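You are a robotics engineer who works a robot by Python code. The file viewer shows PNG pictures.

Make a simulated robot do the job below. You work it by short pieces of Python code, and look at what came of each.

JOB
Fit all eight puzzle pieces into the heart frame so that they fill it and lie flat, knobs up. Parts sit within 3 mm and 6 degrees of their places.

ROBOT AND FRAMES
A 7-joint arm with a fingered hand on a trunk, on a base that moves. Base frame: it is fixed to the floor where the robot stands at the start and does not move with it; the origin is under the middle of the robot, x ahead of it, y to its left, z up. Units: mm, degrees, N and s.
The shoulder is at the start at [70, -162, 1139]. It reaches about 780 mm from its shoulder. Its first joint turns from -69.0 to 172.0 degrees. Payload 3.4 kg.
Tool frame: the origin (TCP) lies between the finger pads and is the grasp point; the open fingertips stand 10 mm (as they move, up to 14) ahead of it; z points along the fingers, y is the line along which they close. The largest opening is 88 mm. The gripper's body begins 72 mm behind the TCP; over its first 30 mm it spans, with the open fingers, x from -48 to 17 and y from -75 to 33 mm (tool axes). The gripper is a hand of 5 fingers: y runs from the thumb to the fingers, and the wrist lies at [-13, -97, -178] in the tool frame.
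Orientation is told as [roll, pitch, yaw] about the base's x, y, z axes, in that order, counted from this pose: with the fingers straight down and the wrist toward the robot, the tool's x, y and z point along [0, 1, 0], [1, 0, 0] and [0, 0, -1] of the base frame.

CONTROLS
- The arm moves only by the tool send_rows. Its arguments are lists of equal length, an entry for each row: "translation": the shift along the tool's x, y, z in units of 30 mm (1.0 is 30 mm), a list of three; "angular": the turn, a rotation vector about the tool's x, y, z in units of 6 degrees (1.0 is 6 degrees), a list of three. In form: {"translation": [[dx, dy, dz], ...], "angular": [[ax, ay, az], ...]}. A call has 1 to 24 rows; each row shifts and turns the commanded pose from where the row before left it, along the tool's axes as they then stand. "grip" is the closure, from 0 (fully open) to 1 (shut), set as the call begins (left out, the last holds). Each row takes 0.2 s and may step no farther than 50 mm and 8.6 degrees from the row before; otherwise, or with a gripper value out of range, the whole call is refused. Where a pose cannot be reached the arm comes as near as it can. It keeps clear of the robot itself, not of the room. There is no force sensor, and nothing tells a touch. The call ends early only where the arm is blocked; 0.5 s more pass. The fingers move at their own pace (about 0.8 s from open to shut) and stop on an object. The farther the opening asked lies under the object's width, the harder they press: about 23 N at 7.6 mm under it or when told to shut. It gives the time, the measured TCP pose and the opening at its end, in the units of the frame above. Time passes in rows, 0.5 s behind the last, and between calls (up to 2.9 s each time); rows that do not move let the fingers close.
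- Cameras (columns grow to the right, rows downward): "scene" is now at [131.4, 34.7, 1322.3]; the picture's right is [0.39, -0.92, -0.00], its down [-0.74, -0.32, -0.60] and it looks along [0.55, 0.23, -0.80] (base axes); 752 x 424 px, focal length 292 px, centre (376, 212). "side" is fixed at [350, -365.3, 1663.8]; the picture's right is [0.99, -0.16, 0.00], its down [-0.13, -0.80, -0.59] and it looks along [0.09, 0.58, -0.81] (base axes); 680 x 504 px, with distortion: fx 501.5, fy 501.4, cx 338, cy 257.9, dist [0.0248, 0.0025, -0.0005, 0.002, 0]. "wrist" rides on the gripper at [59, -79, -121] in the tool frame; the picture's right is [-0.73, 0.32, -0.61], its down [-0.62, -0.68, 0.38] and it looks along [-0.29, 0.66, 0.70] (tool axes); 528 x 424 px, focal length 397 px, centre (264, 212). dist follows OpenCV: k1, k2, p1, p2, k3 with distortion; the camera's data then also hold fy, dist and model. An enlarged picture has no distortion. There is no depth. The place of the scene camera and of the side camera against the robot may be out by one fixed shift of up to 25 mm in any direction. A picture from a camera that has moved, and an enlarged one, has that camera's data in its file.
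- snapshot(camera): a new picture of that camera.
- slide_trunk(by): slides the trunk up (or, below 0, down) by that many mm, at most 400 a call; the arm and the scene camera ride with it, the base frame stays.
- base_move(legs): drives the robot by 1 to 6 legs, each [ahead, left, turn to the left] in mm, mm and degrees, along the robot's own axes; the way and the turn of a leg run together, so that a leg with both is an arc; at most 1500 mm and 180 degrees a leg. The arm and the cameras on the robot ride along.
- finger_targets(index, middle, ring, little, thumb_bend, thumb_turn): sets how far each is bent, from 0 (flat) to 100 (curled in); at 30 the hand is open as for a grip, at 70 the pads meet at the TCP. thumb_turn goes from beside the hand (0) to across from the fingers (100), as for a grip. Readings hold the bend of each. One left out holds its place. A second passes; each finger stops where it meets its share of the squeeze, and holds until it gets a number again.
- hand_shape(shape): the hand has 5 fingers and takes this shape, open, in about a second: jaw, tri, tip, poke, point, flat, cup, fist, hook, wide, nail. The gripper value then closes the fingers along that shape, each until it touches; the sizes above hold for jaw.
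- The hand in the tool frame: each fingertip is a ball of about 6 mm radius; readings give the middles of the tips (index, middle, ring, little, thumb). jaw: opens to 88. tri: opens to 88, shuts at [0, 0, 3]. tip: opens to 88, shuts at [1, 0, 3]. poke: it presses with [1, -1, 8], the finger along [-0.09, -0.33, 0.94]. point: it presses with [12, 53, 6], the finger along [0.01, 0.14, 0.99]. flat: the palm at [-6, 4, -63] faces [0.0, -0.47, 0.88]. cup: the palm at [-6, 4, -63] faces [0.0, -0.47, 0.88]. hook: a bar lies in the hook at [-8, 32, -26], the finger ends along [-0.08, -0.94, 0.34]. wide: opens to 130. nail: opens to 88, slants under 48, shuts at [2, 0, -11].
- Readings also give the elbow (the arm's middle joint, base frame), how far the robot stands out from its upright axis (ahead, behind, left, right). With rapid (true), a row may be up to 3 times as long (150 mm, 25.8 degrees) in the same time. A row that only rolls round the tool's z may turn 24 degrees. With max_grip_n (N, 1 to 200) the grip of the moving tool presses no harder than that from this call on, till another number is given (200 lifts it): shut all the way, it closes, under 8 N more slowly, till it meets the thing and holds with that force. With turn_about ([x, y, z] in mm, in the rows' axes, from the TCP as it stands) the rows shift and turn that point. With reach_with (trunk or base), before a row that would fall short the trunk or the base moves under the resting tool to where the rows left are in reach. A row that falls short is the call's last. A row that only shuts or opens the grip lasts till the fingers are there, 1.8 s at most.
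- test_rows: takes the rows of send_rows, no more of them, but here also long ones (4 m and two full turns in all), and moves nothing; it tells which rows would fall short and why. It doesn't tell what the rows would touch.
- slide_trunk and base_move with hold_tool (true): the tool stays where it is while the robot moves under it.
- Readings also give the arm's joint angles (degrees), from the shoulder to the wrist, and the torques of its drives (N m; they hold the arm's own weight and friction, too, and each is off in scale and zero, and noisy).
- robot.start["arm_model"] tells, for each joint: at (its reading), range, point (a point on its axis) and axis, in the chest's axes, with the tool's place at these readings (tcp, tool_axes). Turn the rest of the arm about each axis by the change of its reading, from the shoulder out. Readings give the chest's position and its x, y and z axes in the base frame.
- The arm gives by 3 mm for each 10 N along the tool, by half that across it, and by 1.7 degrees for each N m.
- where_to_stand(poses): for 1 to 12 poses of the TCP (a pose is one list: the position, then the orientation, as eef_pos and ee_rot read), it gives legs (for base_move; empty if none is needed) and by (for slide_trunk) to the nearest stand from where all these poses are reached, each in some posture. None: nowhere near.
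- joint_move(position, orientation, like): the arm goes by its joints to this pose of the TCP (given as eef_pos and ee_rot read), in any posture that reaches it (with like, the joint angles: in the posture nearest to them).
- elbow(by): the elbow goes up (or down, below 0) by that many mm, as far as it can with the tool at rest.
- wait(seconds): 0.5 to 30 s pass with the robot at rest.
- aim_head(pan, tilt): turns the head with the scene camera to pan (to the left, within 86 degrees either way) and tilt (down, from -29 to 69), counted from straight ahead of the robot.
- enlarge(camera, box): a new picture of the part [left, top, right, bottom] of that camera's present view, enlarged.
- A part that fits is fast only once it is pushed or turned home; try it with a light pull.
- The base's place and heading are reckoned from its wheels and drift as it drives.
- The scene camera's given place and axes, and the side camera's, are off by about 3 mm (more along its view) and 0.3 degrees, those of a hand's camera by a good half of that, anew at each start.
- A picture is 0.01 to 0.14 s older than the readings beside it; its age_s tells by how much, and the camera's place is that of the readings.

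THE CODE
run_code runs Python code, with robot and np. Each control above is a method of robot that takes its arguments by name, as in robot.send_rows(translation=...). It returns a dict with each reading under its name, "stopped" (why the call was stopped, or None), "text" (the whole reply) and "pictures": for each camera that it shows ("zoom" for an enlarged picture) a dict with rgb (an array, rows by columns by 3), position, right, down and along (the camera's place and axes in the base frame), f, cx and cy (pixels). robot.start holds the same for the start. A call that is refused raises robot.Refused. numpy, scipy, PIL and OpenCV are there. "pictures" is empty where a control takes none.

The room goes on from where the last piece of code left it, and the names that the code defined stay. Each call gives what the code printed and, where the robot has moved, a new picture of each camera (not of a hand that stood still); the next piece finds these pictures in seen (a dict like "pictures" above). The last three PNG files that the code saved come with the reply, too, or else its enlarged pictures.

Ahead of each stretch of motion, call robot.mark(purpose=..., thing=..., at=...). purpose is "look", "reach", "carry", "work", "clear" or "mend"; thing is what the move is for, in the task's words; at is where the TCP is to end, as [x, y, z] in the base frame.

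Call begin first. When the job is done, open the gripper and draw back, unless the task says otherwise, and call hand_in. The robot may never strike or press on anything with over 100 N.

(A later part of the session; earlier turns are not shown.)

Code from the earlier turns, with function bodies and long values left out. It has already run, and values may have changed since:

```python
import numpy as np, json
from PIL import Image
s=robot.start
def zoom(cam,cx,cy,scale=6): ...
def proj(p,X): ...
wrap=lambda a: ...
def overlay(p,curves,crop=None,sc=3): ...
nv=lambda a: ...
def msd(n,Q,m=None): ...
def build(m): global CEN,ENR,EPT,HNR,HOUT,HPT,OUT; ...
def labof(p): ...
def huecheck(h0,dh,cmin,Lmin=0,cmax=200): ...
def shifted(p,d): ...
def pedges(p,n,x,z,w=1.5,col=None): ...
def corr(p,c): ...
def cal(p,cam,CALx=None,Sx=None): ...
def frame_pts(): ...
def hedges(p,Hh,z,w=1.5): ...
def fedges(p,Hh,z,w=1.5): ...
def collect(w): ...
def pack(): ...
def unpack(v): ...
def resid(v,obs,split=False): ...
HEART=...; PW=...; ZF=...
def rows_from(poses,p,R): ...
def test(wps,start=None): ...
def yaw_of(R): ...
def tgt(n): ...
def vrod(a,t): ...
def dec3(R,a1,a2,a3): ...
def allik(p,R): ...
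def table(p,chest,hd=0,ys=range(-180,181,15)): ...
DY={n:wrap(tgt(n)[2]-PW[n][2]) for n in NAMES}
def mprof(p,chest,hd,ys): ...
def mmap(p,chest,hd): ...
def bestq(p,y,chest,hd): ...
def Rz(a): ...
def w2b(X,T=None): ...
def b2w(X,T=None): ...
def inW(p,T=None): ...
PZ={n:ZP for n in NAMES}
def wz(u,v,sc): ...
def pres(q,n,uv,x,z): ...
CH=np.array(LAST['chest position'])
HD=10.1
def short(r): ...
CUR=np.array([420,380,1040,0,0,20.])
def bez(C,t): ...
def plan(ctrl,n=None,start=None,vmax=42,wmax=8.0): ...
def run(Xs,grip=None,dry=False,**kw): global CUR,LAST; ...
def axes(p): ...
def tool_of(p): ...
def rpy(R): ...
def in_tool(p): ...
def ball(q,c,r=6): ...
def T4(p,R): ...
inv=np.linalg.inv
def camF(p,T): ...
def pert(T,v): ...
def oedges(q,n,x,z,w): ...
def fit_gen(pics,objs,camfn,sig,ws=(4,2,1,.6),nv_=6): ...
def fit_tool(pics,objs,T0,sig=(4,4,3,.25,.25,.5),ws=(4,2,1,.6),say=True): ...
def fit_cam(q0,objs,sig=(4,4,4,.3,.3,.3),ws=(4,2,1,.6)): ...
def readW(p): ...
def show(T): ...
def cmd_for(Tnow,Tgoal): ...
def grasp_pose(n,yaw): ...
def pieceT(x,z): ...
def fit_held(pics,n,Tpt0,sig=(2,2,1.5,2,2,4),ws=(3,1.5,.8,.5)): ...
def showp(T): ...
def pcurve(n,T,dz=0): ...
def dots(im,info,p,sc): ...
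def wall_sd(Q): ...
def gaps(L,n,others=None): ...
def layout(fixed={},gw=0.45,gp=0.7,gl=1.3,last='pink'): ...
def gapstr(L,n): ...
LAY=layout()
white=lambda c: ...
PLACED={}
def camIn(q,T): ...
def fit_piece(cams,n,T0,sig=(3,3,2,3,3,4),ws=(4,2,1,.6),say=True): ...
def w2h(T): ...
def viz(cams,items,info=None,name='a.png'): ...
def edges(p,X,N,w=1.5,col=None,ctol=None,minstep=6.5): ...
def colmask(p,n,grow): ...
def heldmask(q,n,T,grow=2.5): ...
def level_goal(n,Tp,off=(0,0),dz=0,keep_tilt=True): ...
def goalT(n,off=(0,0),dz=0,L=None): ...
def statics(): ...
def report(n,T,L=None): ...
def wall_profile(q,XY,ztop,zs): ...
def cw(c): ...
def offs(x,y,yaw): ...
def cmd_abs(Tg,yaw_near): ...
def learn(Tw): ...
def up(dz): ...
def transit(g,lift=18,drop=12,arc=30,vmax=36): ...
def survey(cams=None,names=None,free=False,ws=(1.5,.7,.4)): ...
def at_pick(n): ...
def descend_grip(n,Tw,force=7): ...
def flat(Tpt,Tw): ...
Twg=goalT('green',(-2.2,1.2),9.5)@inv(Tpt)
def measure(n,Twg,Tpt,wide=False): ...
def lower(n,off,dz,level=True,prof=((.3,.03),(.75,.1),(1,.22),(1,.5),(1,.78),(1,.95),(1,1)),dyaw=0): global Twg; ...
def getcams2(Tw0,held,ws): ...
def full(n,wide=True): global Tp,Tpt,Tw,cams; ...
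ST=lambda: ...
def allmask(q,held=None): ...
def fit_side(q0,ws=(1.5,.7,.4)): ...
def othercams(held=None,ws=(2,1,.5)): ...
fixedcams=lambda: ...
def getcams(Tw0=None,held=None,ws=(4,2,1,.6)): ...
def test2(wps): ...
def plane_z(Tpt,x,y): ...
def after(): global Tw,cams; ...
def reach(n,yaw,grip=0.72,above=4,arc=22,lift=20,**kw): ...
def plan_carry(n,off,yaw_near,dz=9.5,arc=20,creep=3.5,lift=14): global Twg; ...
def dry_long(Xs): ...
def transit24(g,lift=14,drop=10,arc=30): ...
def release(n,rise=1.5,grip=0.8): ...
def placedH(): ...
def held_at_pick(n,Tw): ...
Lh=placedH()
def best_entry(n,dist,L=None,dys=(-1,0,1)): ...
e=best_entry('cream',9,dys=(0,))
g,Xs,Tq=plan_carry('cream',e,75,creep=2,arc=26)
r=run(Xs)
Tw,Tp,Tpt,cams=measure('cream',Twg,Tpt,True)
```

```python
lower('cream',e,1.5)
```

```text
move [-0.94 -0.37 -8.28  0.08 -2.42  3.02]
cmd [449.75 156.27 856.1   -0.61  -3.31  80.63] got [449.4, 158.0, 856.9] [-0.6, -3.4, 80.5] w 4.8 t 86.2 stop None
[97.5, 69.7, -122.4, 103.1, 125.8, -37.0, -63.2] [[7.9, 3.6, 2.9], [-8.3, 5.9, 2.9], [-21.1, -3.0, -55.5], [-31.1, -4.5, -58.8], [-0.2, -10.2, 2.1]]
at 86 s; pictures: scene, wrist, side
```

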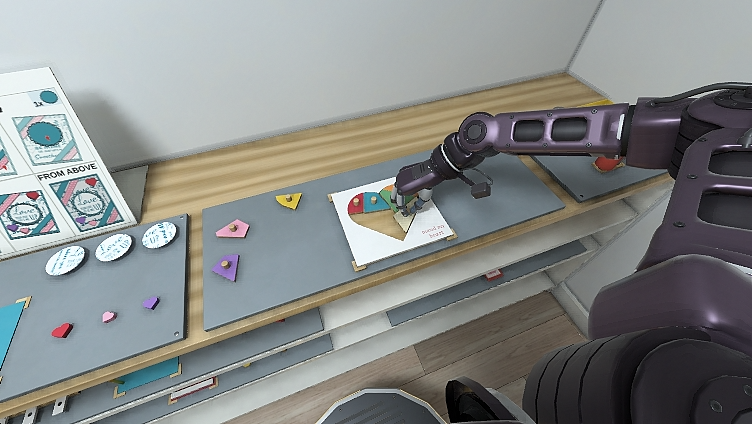

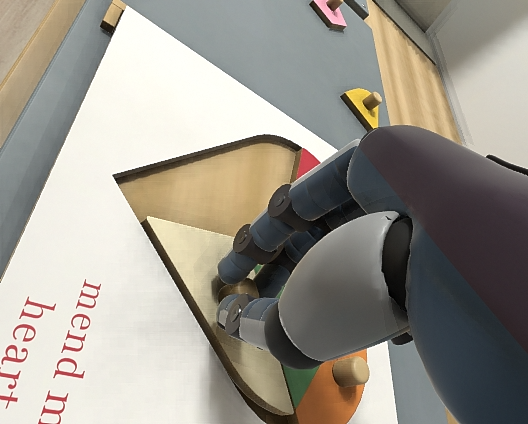

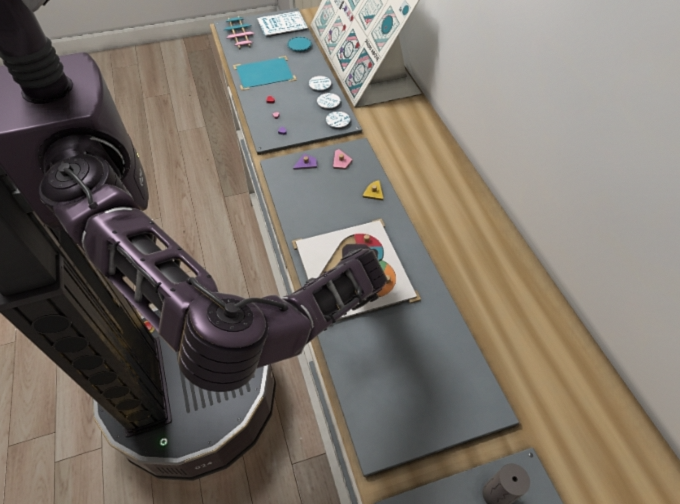

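```python
full('cream',False)
```

```text
wrist 279 / 279 mad 0.08 sd [0.03 0.09 0.1  0.03 0.05 0.03] vs plan [-0.48  0.22  0.19] vs read rot [ 0.08  0.09 -0.  ]
  scene 318 / 319 mad 0.05 moved [-0.62 -0.22 -0.07]
  side: frame shift [-0.    0.09  0.03] sd [0.03 0.04 0.03] 355 / 355 mad 0.09
 piece pts [93, 101, 104] inl 297 mad 0.05 sd [0.06 0.05 0.11 0.16 0.18 0.11]
 cream off target [-5.62  7.57 -0.12] tilt [-0.4  -0.13] above seat 1.42..1.93 gaps wall 1.87 orange 2.86 green 1.76
 slip in hand [-0.02 -0.01 -0.02  0.02 -0.01  0.04]
 vision-cmd [ 2.    2.33 -0.89 -0.08 -0.11 -0.19]
orange moved [ 0.08 -0.11 -0.1 ] pts [14, 20, 54, 119] inl 186 mad 0.39 sd [0.05 0.1  0.12]
green moved [0.09 0.03 0.01] pts [16, 33, 130, 27] inl 197 mad 0.12 sd [0.04 0.04 0.08]
red moved [ 0.    0.03 -0.02] pts [7, 142, 108] inl 248 mad 0.12 sd [0.05 0.04 0.14]
blue moved [-0.   -0.01  0.08] pts [175, 53] inl 195 mad 0.24 sd [0.05 0.04 0.13]
 orange off target [ 0.03 -0.49  0.44] tilt [-0. -0.] above seat -0.00..-0.00 gaps wall -0.13 green -0.04
 green off target [ 0.07 -1.24  0.76] tilt [-0.  0.] above seat 0.00..0.00 gaps wall 1.39 orange -0.04 blue 1.17
 red off target [-0.8   1.15  3.01] tilt [0. 0.] above seat 0.00..0.00 gaps wall 0.09 blue -0.15
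 blue off target [-0.5   1.57  4.31] tilt [-0. -0.] above seat -0.00..0.00 gaps wall 2.04 green 1.36 red -0.19
 cream off target [-5.62  7.57 -0.12] tilt [-0.4  -0.13] above seat 1.42..1.93 gaps wall 1.87 orange 2.88 green 1.84
at 86 s; pictures: a.png
```

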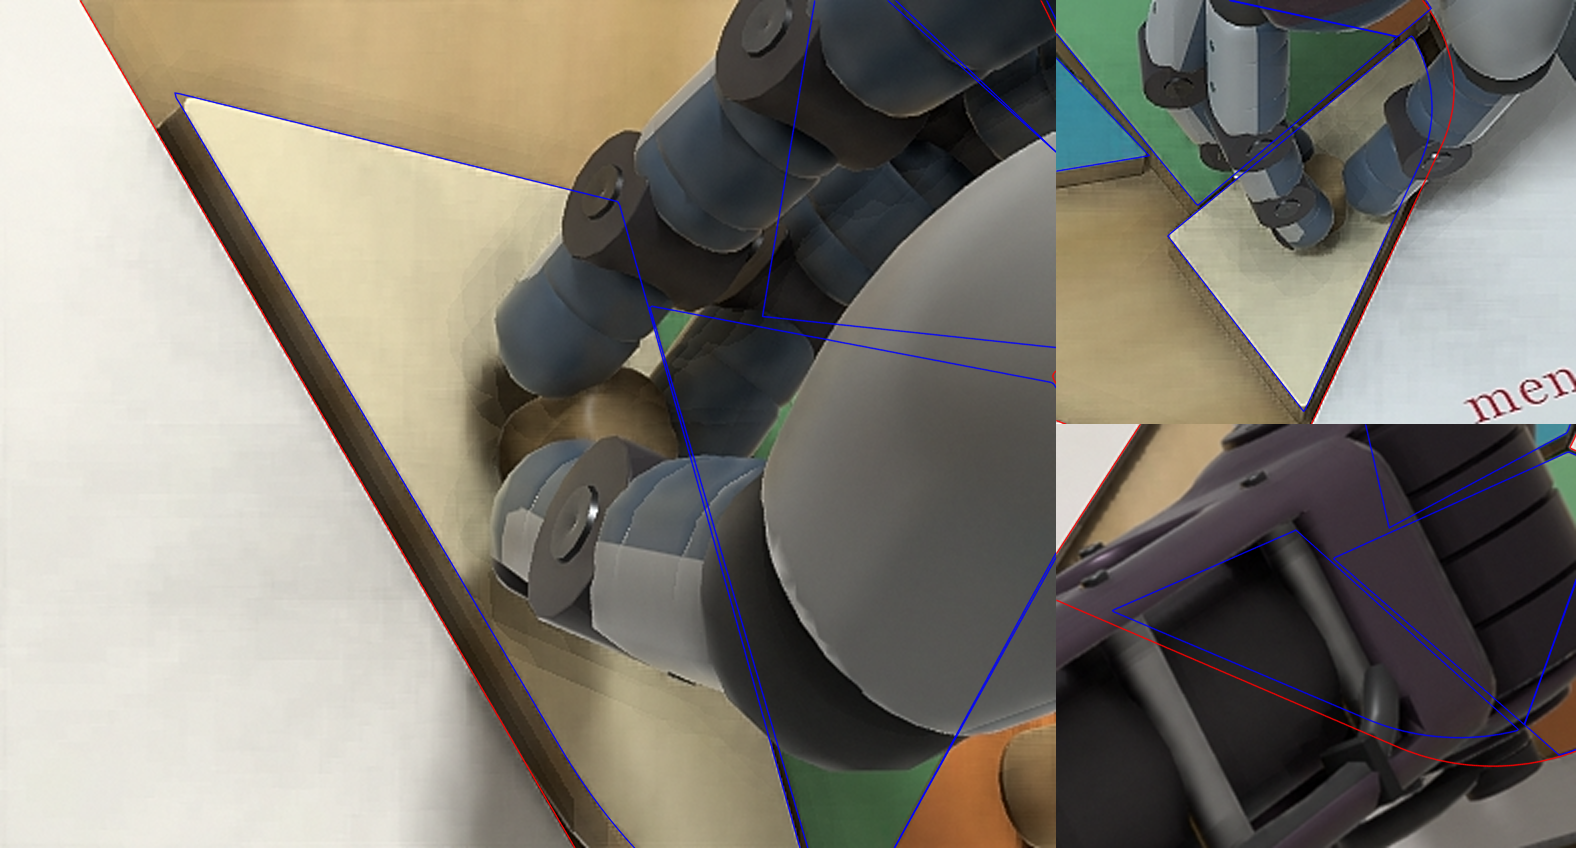

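```python
lower('cream',(0.15,-0.15),0.45,level=False,prof=((.2,.1),(.5,.25),(.78,.45),(.93,.7),(1,.9),(1,1)))
```

```text
move [ 6.88 -6.75 -1.26  0.    0.    0.12]
cmd [456.63 149.52 854.84  -0.61  -3.31  80.75] got [456.6, 149.8, 855.1] [-0.6, -3.5, 80.9] w 4.8 t 87.5 stop None
[96.0, 69.3, -120.9, 100.3, 128.1, -38.8, -66.5] [[7.9, 3.6, 2.9], [-8.3, 5.9, 2.9], [-21.1, -3.0, -55.5], [-31.1, -4.5, -58.8], [-0.2, -10.2, 2.1]]
at 88 s; pictures: scene, wrist, side
```

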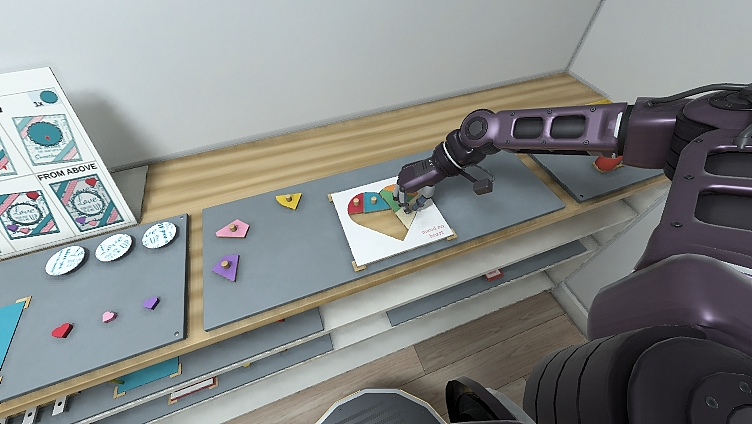

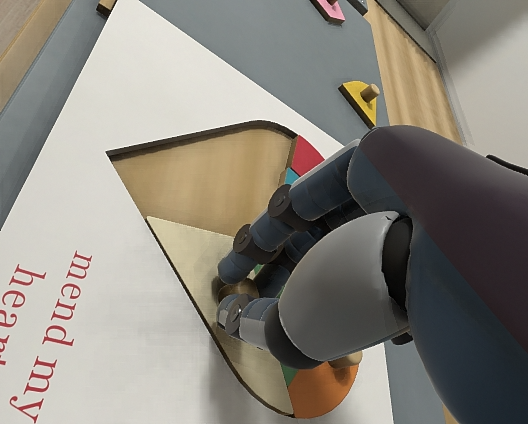

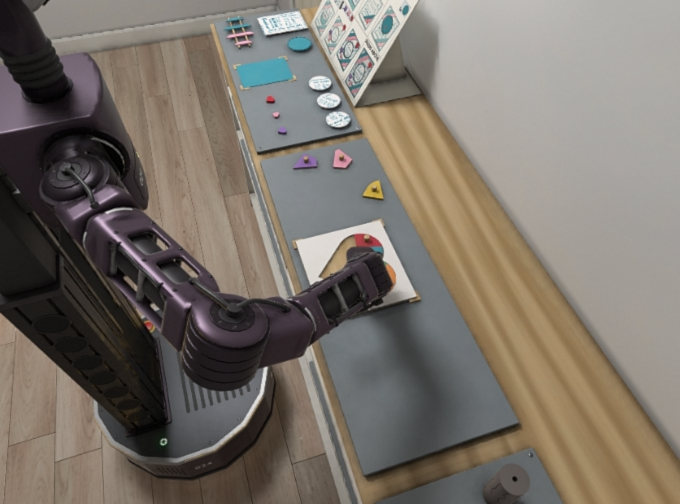

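```python
full('cream',False); print(showp(Tpt),plane_z(Tpt,0,-16))
```

```text
wrist 270 / 270 mad 0.10 sd [0.04 0.1  0.09 0.03 0.05 0.03] vs plan [ 0.07  0.19 -0.15] vs read rot [ 0.09  0.04 -0.05]
  scene 325 / 325 mad 0.05 moved [-0.65 -0.21 -0.05]
  side: frame shift [-0.01  0.09  0.03] sd [0.03 0.04 0.04] 331 / 331 mad 0.13
 piece pts [88, 98, 106] inl 292 mad 0.05 sd [0.06 0.05 0.11 0.16 0.18 0.11]
 cream off target [0.26 0.15 0.37] tilt [-0.2  -0.26] above seat 0.03..0.26 gaps wall 0.40 orange 0.20 green -0.26
 slip in hand [-0.01  0.09  0.18  0.06 -0.03  0.04]
 vision-cmd [ 2.07  2.53 -1.04  0.1  -0.15  0.21]
orange moved [ 0.11  0.04 -0.01] pts [8, 24, 78, 72] inl 174 mad 0.31 sd [0.04 0.07 0.11]
green moved [ 0.14  0.   -0.15] pts [15, 15, 139, 6] inl 167 mad 0.07 sd [0.05 0.04 0.08]
red moved [-0.02  0.02 -0.01] pts [6, 142, 131] inl 267 mad 0.13 sd [0.05 0.04 0.13]
blue moved [ 0.    0.   -0.05] pts [18, 175, 33] inl 189 mad 0.22 sd [0.05 0.04 0.12]
 orange off target [ 0.14 -0.47  0.43] tilt [-0. -0.] above seat -0.00..-0.00 gaps wall -0.14 green 0.00
 green off target [ 0.21 -1.26  0.6 ] tilt [0. 0.] above seat 0.00..0.00 gaps wall 1.28 orange 0.01 blue 1.22
 red off target [-0.82  1.17  3.  ] tilt [0. 0.] above seat 0.00..0.00 gaps wall 0.10 blue -0.12
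 blue off target [-0.5   1.57  4.25] tilt [-0. -0.] above seat 0.00..0.00 gaps wall 2.04 green 1.39 red -0.16
 cream off target [0.26 0.15 0.37] tilt [-0.2  -0.26] above seat 0.03..0.26 gaps wall 0.40 orange 0.31 green -0.07
[ -0.61  -1.94  12.89 177.1   -1.34 161.6 ] 12.10867526309351
at 88 s; pictures: a.png
```

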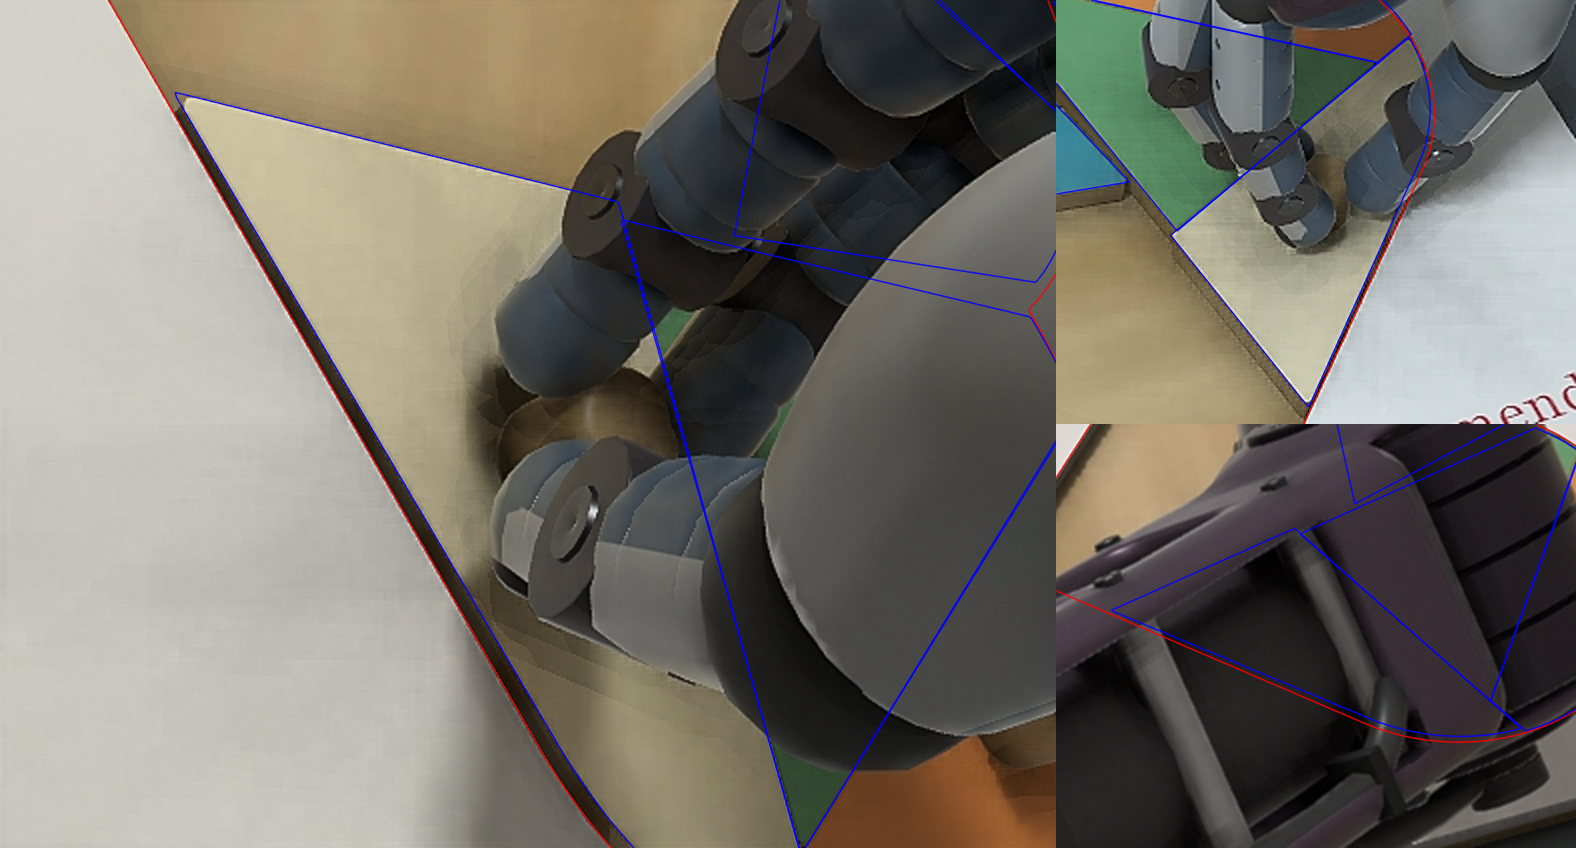

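```python
PLACED['cream']=np.r_[Tp[:2,3],showp(Tp)[5]]
def release(n,rise=1.5,grip=0.8,**kw):
    robot.mark(purpose='clear',thing=n+' puzzle piece',at=(CUR[:3]+[0,0,25]).tolist())
    r=run([CUR+up(rise*.5),CUR+up(rise)],grip=grip,**kw); print(r['fingertips'])
release('cream',max_grip_n=200,grip=0.78)
```

```text
cmd [456.63 149.52 856.34  -0.61  -3.31  80.75] got [458.1, 150.0, 855.2] [-0.6, -3.4, 81.0] w 20.0 t 89.1 stop None
[[7.1, 16.5, 2.6], [-6.8, 16.5, 3.8], [-20.5, -6.3, -46.9], [-31.5, -6.0, -53.5], [-0.3, -16.9, 2.2]]
at 89 s; pictures: scene, wrist, side
```

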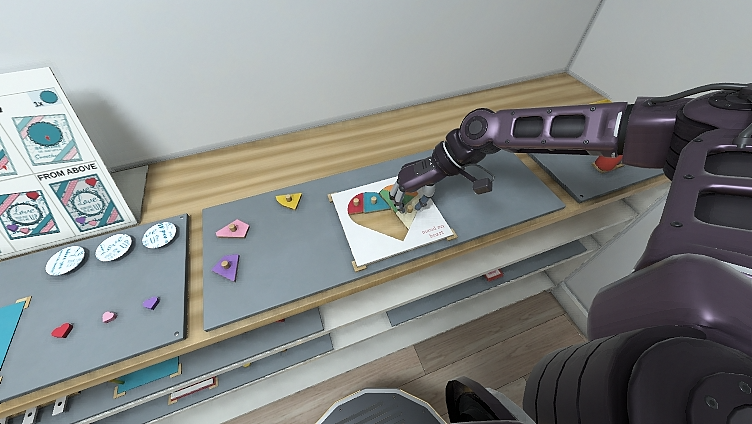

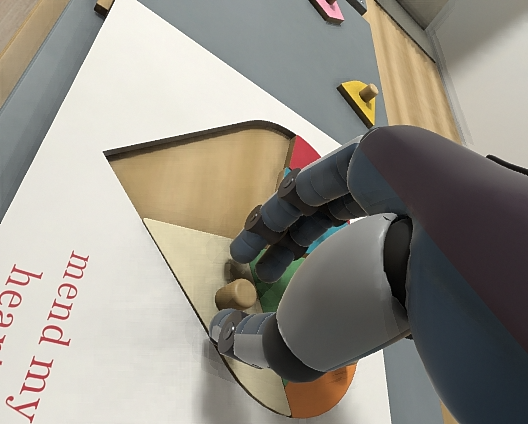

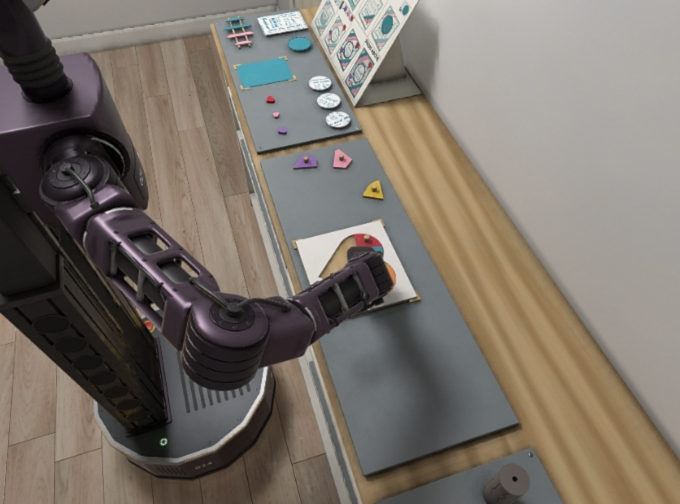

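```python
after()
for n,ys in(('yellow',(-15,-5,10,30)),):
  t=w2b([*tgt(n)[:2],850]); a=w2b([*PW[n][:2],847])
  for y in ys:
    d=DY[n]
    print(n,y,round(y+d),bestq([*a[:2],850],y,CH,HD)[0].round(),bestq([*t[:2],853],y+d,CH,HD)[0].round(),test2([(*CUR[:2],885,CUR[5]),(*a[:2],885,y),(*a[:2],849,y),(*a[:2],880,y),(*t[:2],885,y+d+4),(*t[:2],850,y+d+4)]))
```

```text
wrist 268 / 268 mad 0.10 sd [0.04 0.1  0.09 0.03 0.05 0.03] vs plan [ 0.79  0.13 -0.79] vs read rot [ 0.13  0.08 -0.04]
  scene 325 / 325 mad 0.05 moved [-0.61 -0.21 -0.09]
  side: frame shift [0.   0.09 0.02] sd [0.03 0.04 0.04] 331 / 332 mad 0.11
orange moved [-0.03 -0.18 -0.38] pts [19, 71, 64] inl 136 mad 0.24 sd [0.05 0.09 0.18]
green moved [-0.21 -0.13 -0.04] pts [27, 20, 132] inl 172 mad 0.16 sd [0.05 0.04 0.1 ]
red moved [-0.01  0.02 -0.06] pts [142, 131] inl 264 mad 0.14 sd [0.05 0.04 0.14]
blue moved [-0.03 -0.    0.04] pts [4, 7, 175, 29] inl 183 mad 0.22 sd [0.05 0.04 0.12]
cream moved [ 0.18 -0.68  0.21] pts [96, 109, 97] inl 298 mad 0.10 sd [0.03 0.02 0.04]
 orange off target [ 0.08 -0.64  0.04] tilt [-0. -0.] above seat -0.00..-0.00 gaps wall -0.16 green 0.00 cream 0.15
 green off target [-0.02 -1.35  0.56] tilt [-0.  0.] above seat 0.00..0.00 gaps wall 1.53 orange 0.00 blue 1.22 cream 0.01
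 red off target [-0.82  1.19  2.94] tilt [0. 0.] above seat 0.00..0.00 gaps wall 0.11 blue -0.15
 blue off target [-0.52  1.58  4.3 ] tilt [-0. -0.] above seat 0.00..0.00 gaps wall 2.06 green 1.41 red -0.19
 cream off target [ 0.33 -0.55  0.58] tilt [-0.  0.] above seat -0.00..-0.00 gaps wall -0.21 orange 0.16 green 0.01
yellow -15 -18 16.0 9.0 every row is in reach
yellow -5 -8 19.0 11.0 every row is in reach
yellow 10 7 25.0 19.0 every row is in reach
yellow 30 27 34.0 22.0 every row is in reach
at 89 s; pictures: scene, wrist, side, a.png
```

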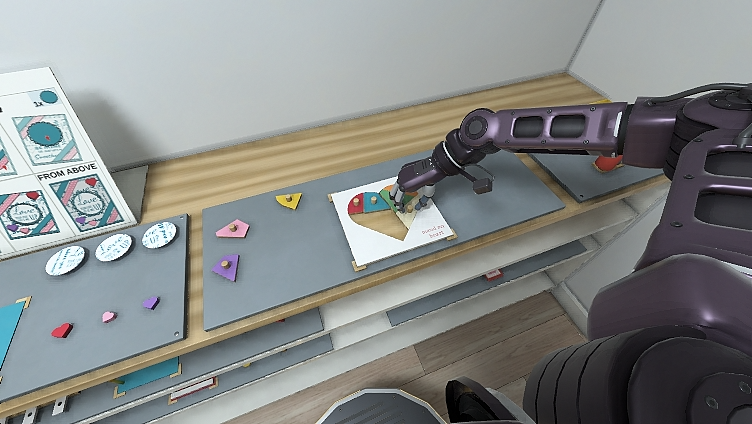

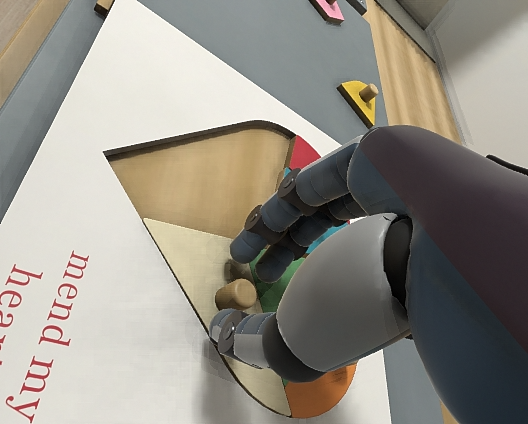

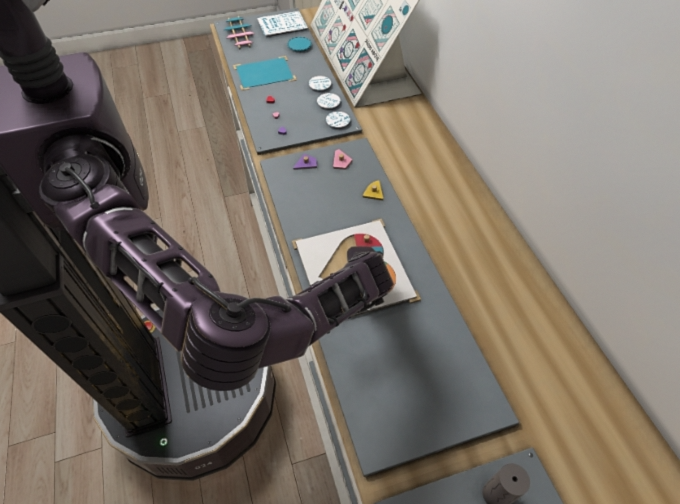

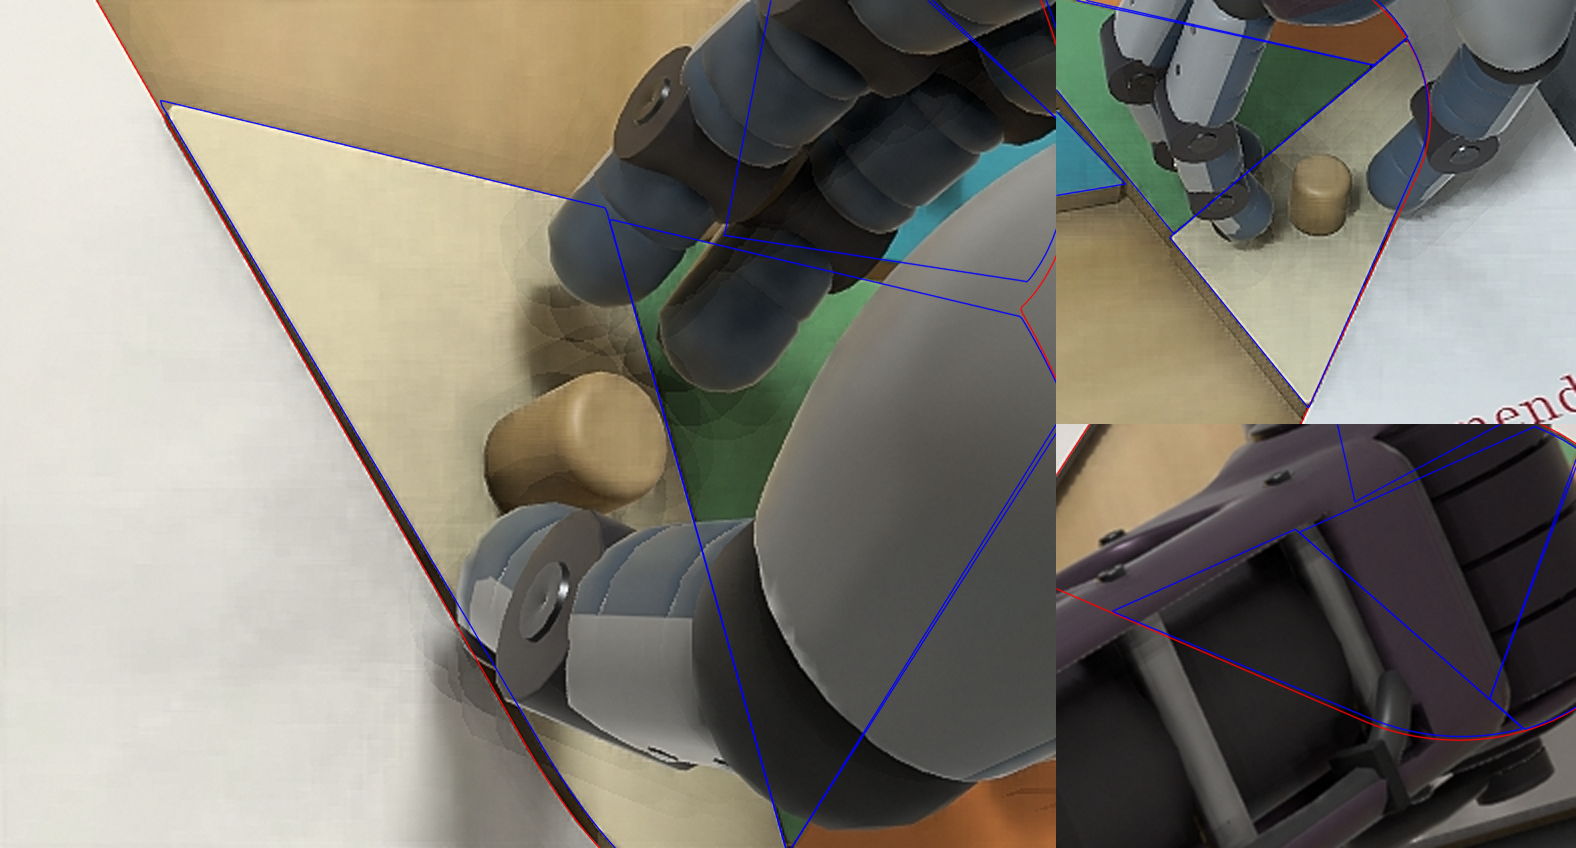

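```python
reach('yellow',-3,arc=26)
```

```text
[543.95 397.3  854.52   0.13   0.02  -3.23]
20 top z 890.8071674308868
every row is in reach
cmd [543.95 397.3  854.52   0.13   0.02  -3.23] got [544.2, 397.1, 856.0] [0.2, 0.1, -3.3] w 24.2 t 93.4 stop None
[[7.5, 17.4, 3.3], [-7.2, 18.2, 4.5], [-20.5, -6.3, -46.9], [-31.5, -6.0, -53.5], [-0.2, -18.9, 2.2]] [90.8, 16.2, -113.4, 88.6, 51.4, -68.8, 101.0]
at 93 s; pictures: scene, wrist, side
```

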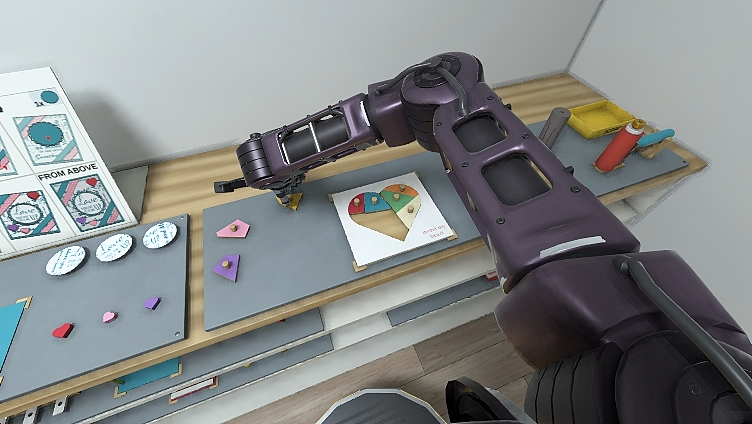

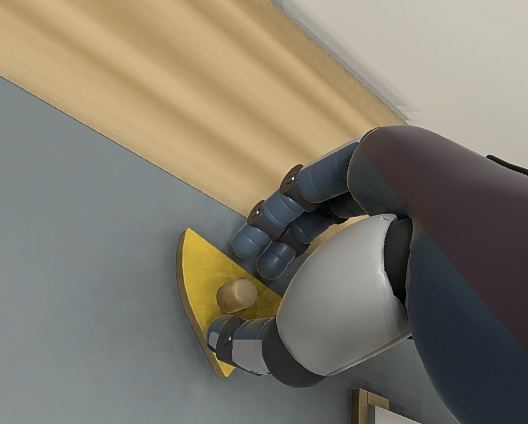

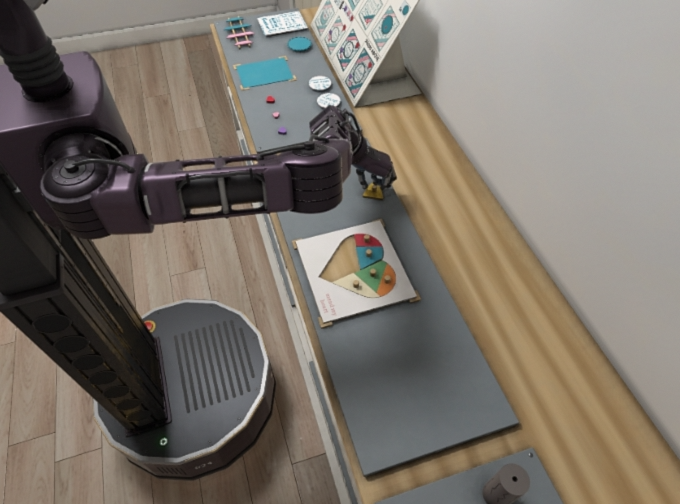

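```python
Tw=at_pick('yellow'); learn(Tw)
cs,Ts=survey()
```

```text
fit ['yellow', 'frame'] d [ 0.47  1.34  0.1  -0.01 -0.02 -0.07] sd [0.16 0.09 0.26 0.14 0.13 0.13] n 94 / 94 mad 0.09
knob foot in tool [-1.28 -0.11 16.09] tool [542.21 401.81 852.86   0.07   0.03  -3.16]
 vision-cmd [ 1.98  2.03 -1.66 -0.05  0.   -0.11]
  scene 375 / 375 mad 0.05 moved [-0.6  -0.27 -0.02]
  side: frame shift [-0.02  0.09  0.01] sd [0.03 0.03 0.03] 430 / 430 mad 0.12
orange moved [-0.15  0.26  0.47] pts [154, 166] inl 303 mad 0.34 sd [0.06 0.09 0.12]
green moved [-0.17 -0.03  0.01] pts [186, 191] inl 372 mad 0.12 sd [0.03 0.03 0.07]
red moved [ 0.02 -0.05  0.07] pts [142, 131] inl 261 mad 0.14 sd [0.05 0.04 0.13]
blue moved [ 0.01 -0.01 -0.12] pts [174, 175] inl 291 mad 0.16 sd [0.04 0.04 0.1 ]
cream moved [-0.09  0.15 -0.12] pts [208, 208] inl 411 mad 0.33 sd [0.06 0.04 0.07]
 orange off target [-0.03 -0.37  0.52] tilt [ 0. -0.] above seat -0.00..0.00 gaps wall -0.03 green 0.14 cream 0.37
 green off target [-0.19 -1.35  0.57] tilt [-0. -0.] above seat 0.00..0.01 gaps wall 1.68 orange 0.14 blue 1.25 cream -0.20
 red off target [-0.81  1.14  3.01] tilt [-0. -0.] above seat 0.00..0.00 gaps wall 0.10 blue -0.10
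 blue off target [-0.51  1.57  4.18] tilt [-0. -0.] above seat 0.00..0.00 gaps wall 2.04 green 1.45 red -0.13
 cream off target [ 0.26 -0.38  0.46] tilt [0. 0.] above seat -0.00..0.00 gaps wall -0.05 orange 0.37 green -0.21
at 93 s; pictures: b.png
```

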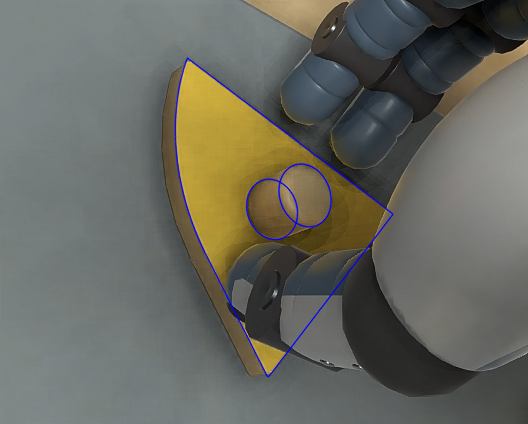

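```python
GP=np.array([0.1,0.3,11.8])
Tw=descend_grip('yellow',Tw,force=7)
```

```text
corr [-0.49 -1.35 -4.29 -0.    0.    0.  ]
cmd [543.47 395.94 850.23   0.13   0.02  -3.23] got [544.3, 397.5, 850.6] [0.2, 0.1, -3.2] w 24.2 t 94.2 stop None
 fit ['yellow', 'frame'] d [ 1.1   0.85 -0.44 -0.02 -0.03  0.  ] sd [0.16 0.09 0.26 0.15 0.14 0.15] n 77 / 77 mad 0.11
knob foot in tool [-0.81 -0.76 11.36]
cmd [543.47 395.94 850.23   0.13   0.02  -3.23] got [544.5, 397.0, 851.0] [0.2, 0.1, -3.2] w 4.2 t 95.8 stop None
[[6.6, 6.9, 4.5], [-7.8, 6.0, 3.4], [-21.3, -6.0, -48.8], [-30.8, -5.9, -54.8], [0.2, -10.1, 2.3]]
at 96 s; pictures: scene, wrist, side, 488_zoom.png, 489_zoom.png
```

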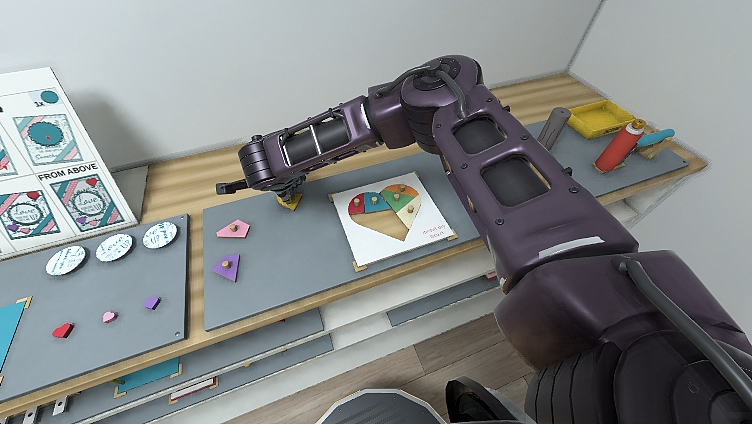

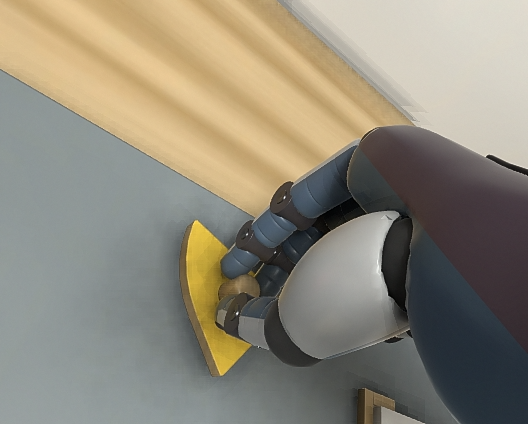

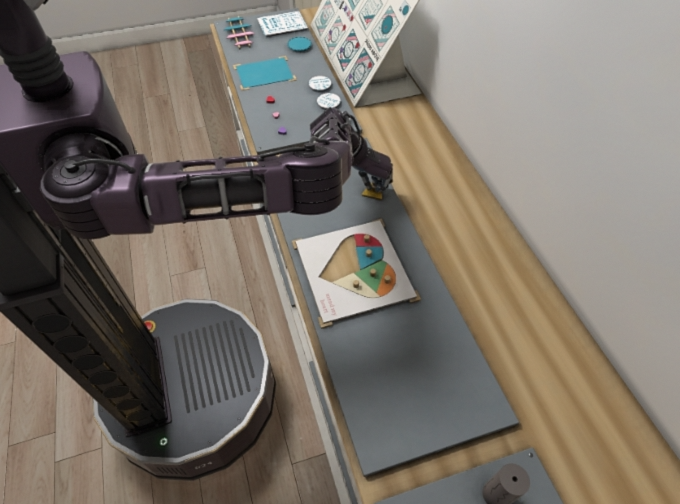

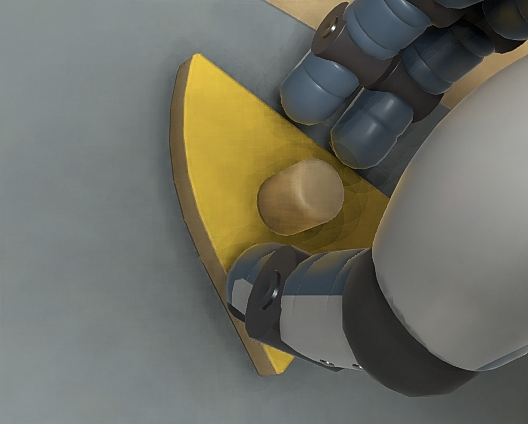

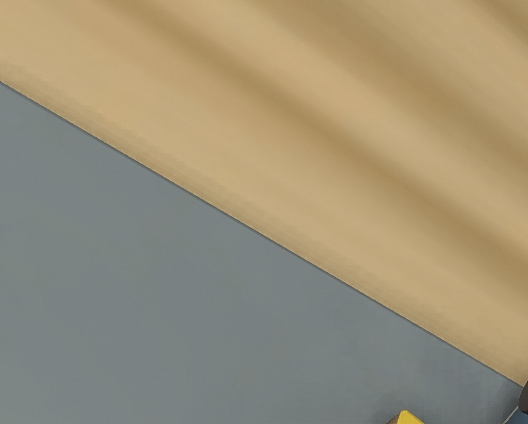

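```python
Tpt=held_at_pick('yellow',Tw); print(showp(Tpt))
Lh=placedH(); Lh['yellow']=LAY['yellow']; print('at target:',gapstr(Lh,'yellow'))
e=best_entry('yellow',6.5,dys=(0,1.5,3,4.5))
```

```text
held [-0.37  1.27  0.01  0.08 -0.04 -6.18] [92, 85, 44] inl 171 mad 0.24 sd [0.05 0.04 0.07 0.26 0.19 0.13]
[   0.44   -1.19   11.35 -179.98    0.03   81.31]
at target: wall 0.40 red -1.31 blue -1.63
entry (np.float64(1.1732935854959314), array([-4.22, -4.94]), 4.5) wall 1.18 red 3.53 blue 1.17
at 96 s; pictures: b.png
```

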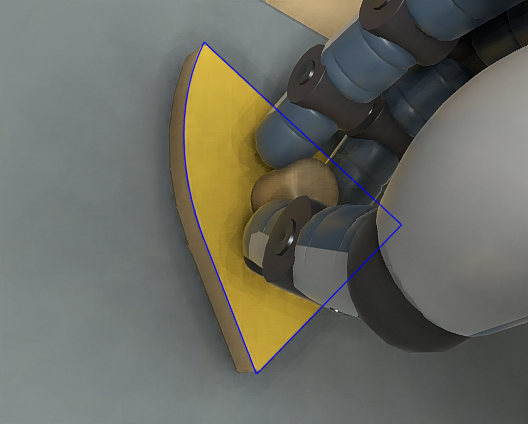

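```python
e=best_entry('yellow',9,dys=(3,))
g,Xs,Tq=plan_carry('yellow',e,0,creep=-1,arc=26); print(dry_long(Xs))
robot.mark(purpose='carry',thing='yellow puzzle piece',at=(g[:3]-[0,0,9.5]).tolist())
r=run(Xs); print(r['fingertips'],r['joint angles']); Tpt=Tq
```

```text
entry (np.float64(1.8762320432099964), array([-5.48, -7.14]), 3) wall 1.88 blue 1.89
[454.47 239.63 863.43   0.17  -0.05   0.87]
15 [[543, 396, 853, -3], [543, 396, 858, -3], [542, 393, 866, -3], [534, 379, 875, -3], [521, 357, 882, -2], [507, 332, 886, -2], [493, 307, 888, -1], [479, 282, 888, 0], [465, 259, 886, 0], [457, 244, 880, 1], [454, 240, 873, 1], [454, 240, 869, 1], [454, 240, 866, 1], [454, 240, 864, 1], [454, 240, 863, 1]]
every row is in reach
cmd [454.47 239.63 863.43   0.17  -0.05   0.87] got [453.9, 241.3, 863.8] [0.3, -0.1, 0.8] w 3.2 t 99.0 stop None
[[6.5, 6.4, 3.2], [-7.8, 6.0, 3.4], [-21.4, -3.4, -54.0], [-32.0, -5.2, -59.0], [-0.7, -10.8, 2.9]] [98.5, 47.7, -124.1, 127.4, 37.0, -69.9, 106.3]
at 99 s; pictures: scene, wrist, side
```

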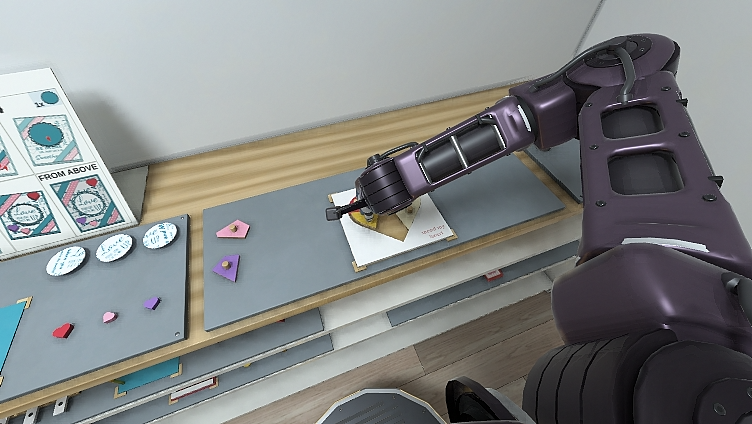

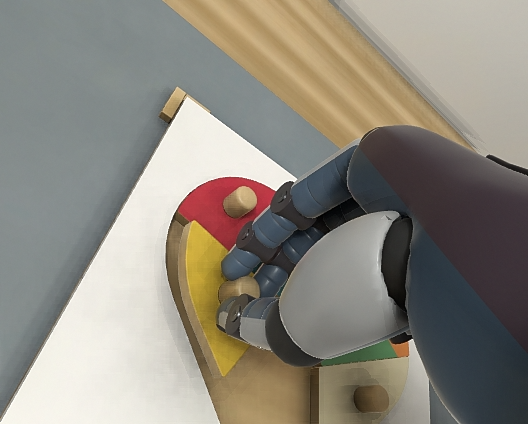

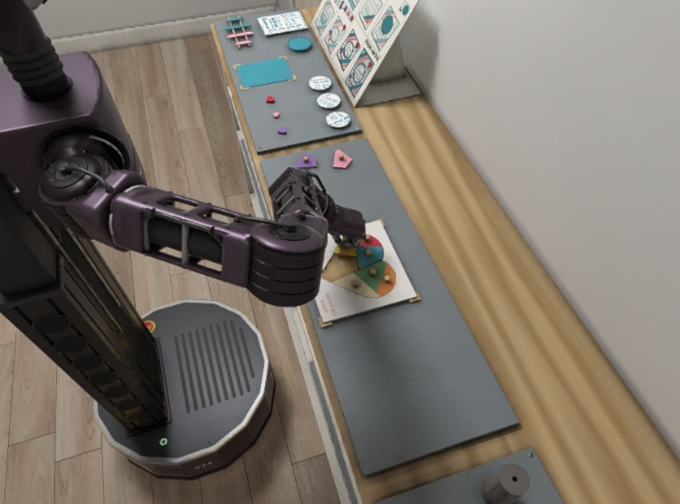

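```python
Tw,Tp,Tpt,cams=measure('yellow',Twg,Tpt,True); print(e)
```

```text
wrist 258 / 260 mad 0.08 sd [0.15 0.03 0.23 0.07 0.07 0.03] vs plan [-1.02  0.77  0.48] vs read rot [-0.07  0.01 -0.13]
  scene 270 / 271 mad 0.07 moved [-0.54 -0.3  -0.06]
  side: frame shift [-0.02  0.09  0.01] sd [0.04 0.04 0.04] 242 / 242 mad 0.04
 piece pts [93, 93, 89, 41] inl 316 mad 0.10 sd [0.06 0.05 0.08 0.32 0.16 0.19]
 yellow off target [-6.71 -5.72  4.34] tilt [ 0.34 -4.82] above seat 7.66..12.50 gaps wall -0.03 blue 3.45
 slip in hand [ 0.39 -0.44 -0.08  4.52  0.6  -4.63]
 vision-cmd [ 2.25  1.67 -1.41  0.08 -0.04 -0.16]
[-5.48 -7.14]
at 99 s; pictures: a.png
```

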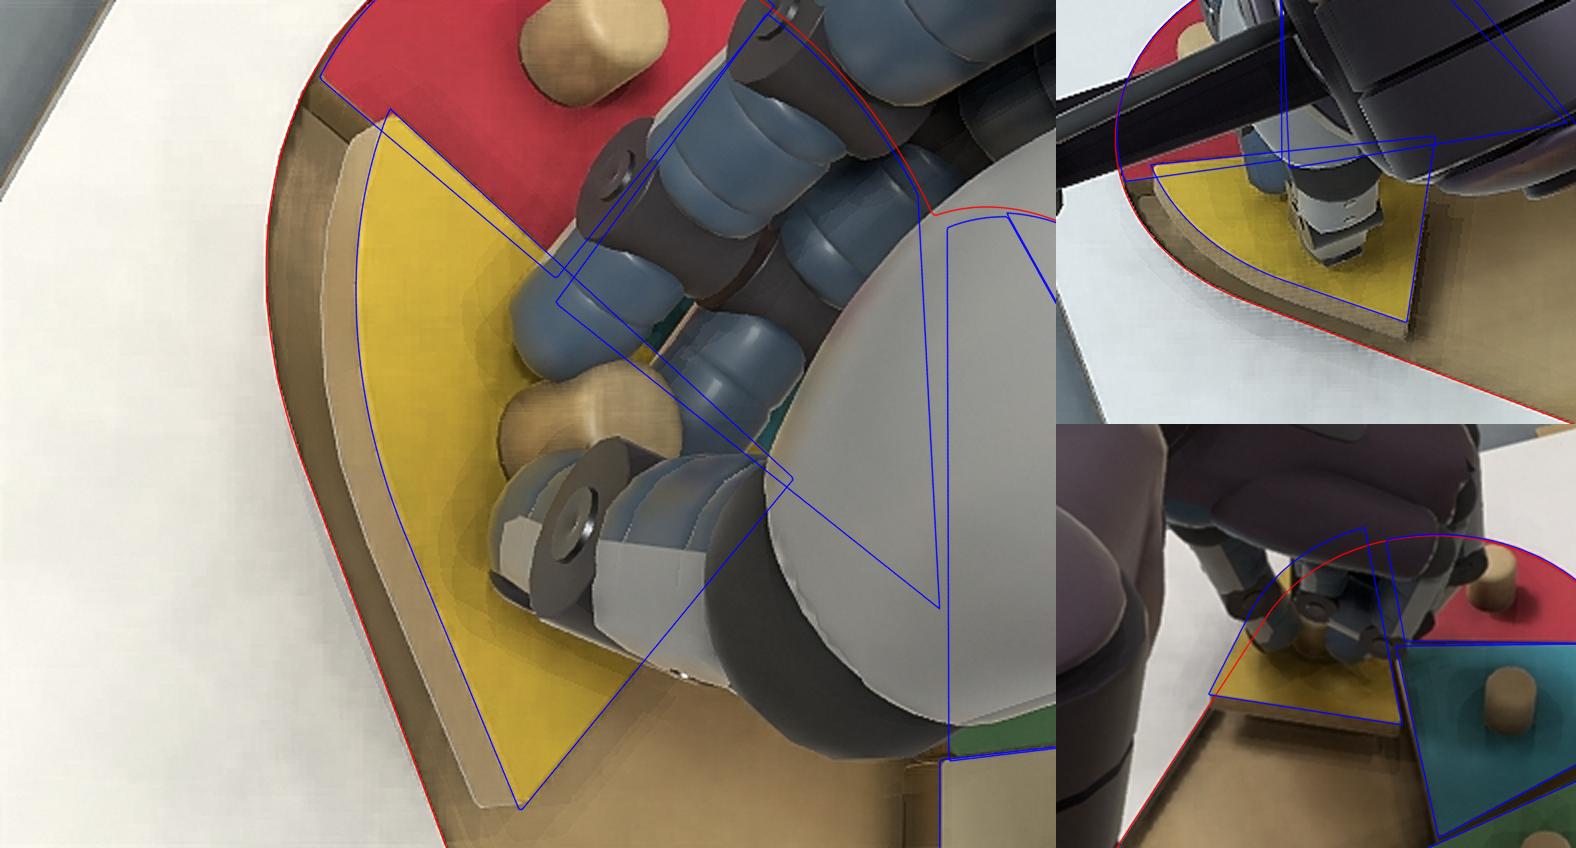

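```python
lower('yellow',e,1.4,dyaw=3)
```

```text
move [ 1.37 -0.3  -8.61 -4.83 -0.26 -1.36]
cmd [455.84 239.32 854.81  -4.66  -0.31  -0.49] got [455.7, 240.7, 855.7] [-4.5, -0.4, -0.2] w 3.2 t 100.6 stop None
[97.4, 43.7, -124.4, 125.7, 38.0, -74.9, 106.7] [[6.5, 6.4, 3.2], [-7.8, 6.0, 3.4], [-21.4, -3.4, -54.0], [-32.0, -5.2, -59.0], [-0.7, -10.8, 2.9]]
at 101 s; pictures: scene, wrist, side
```

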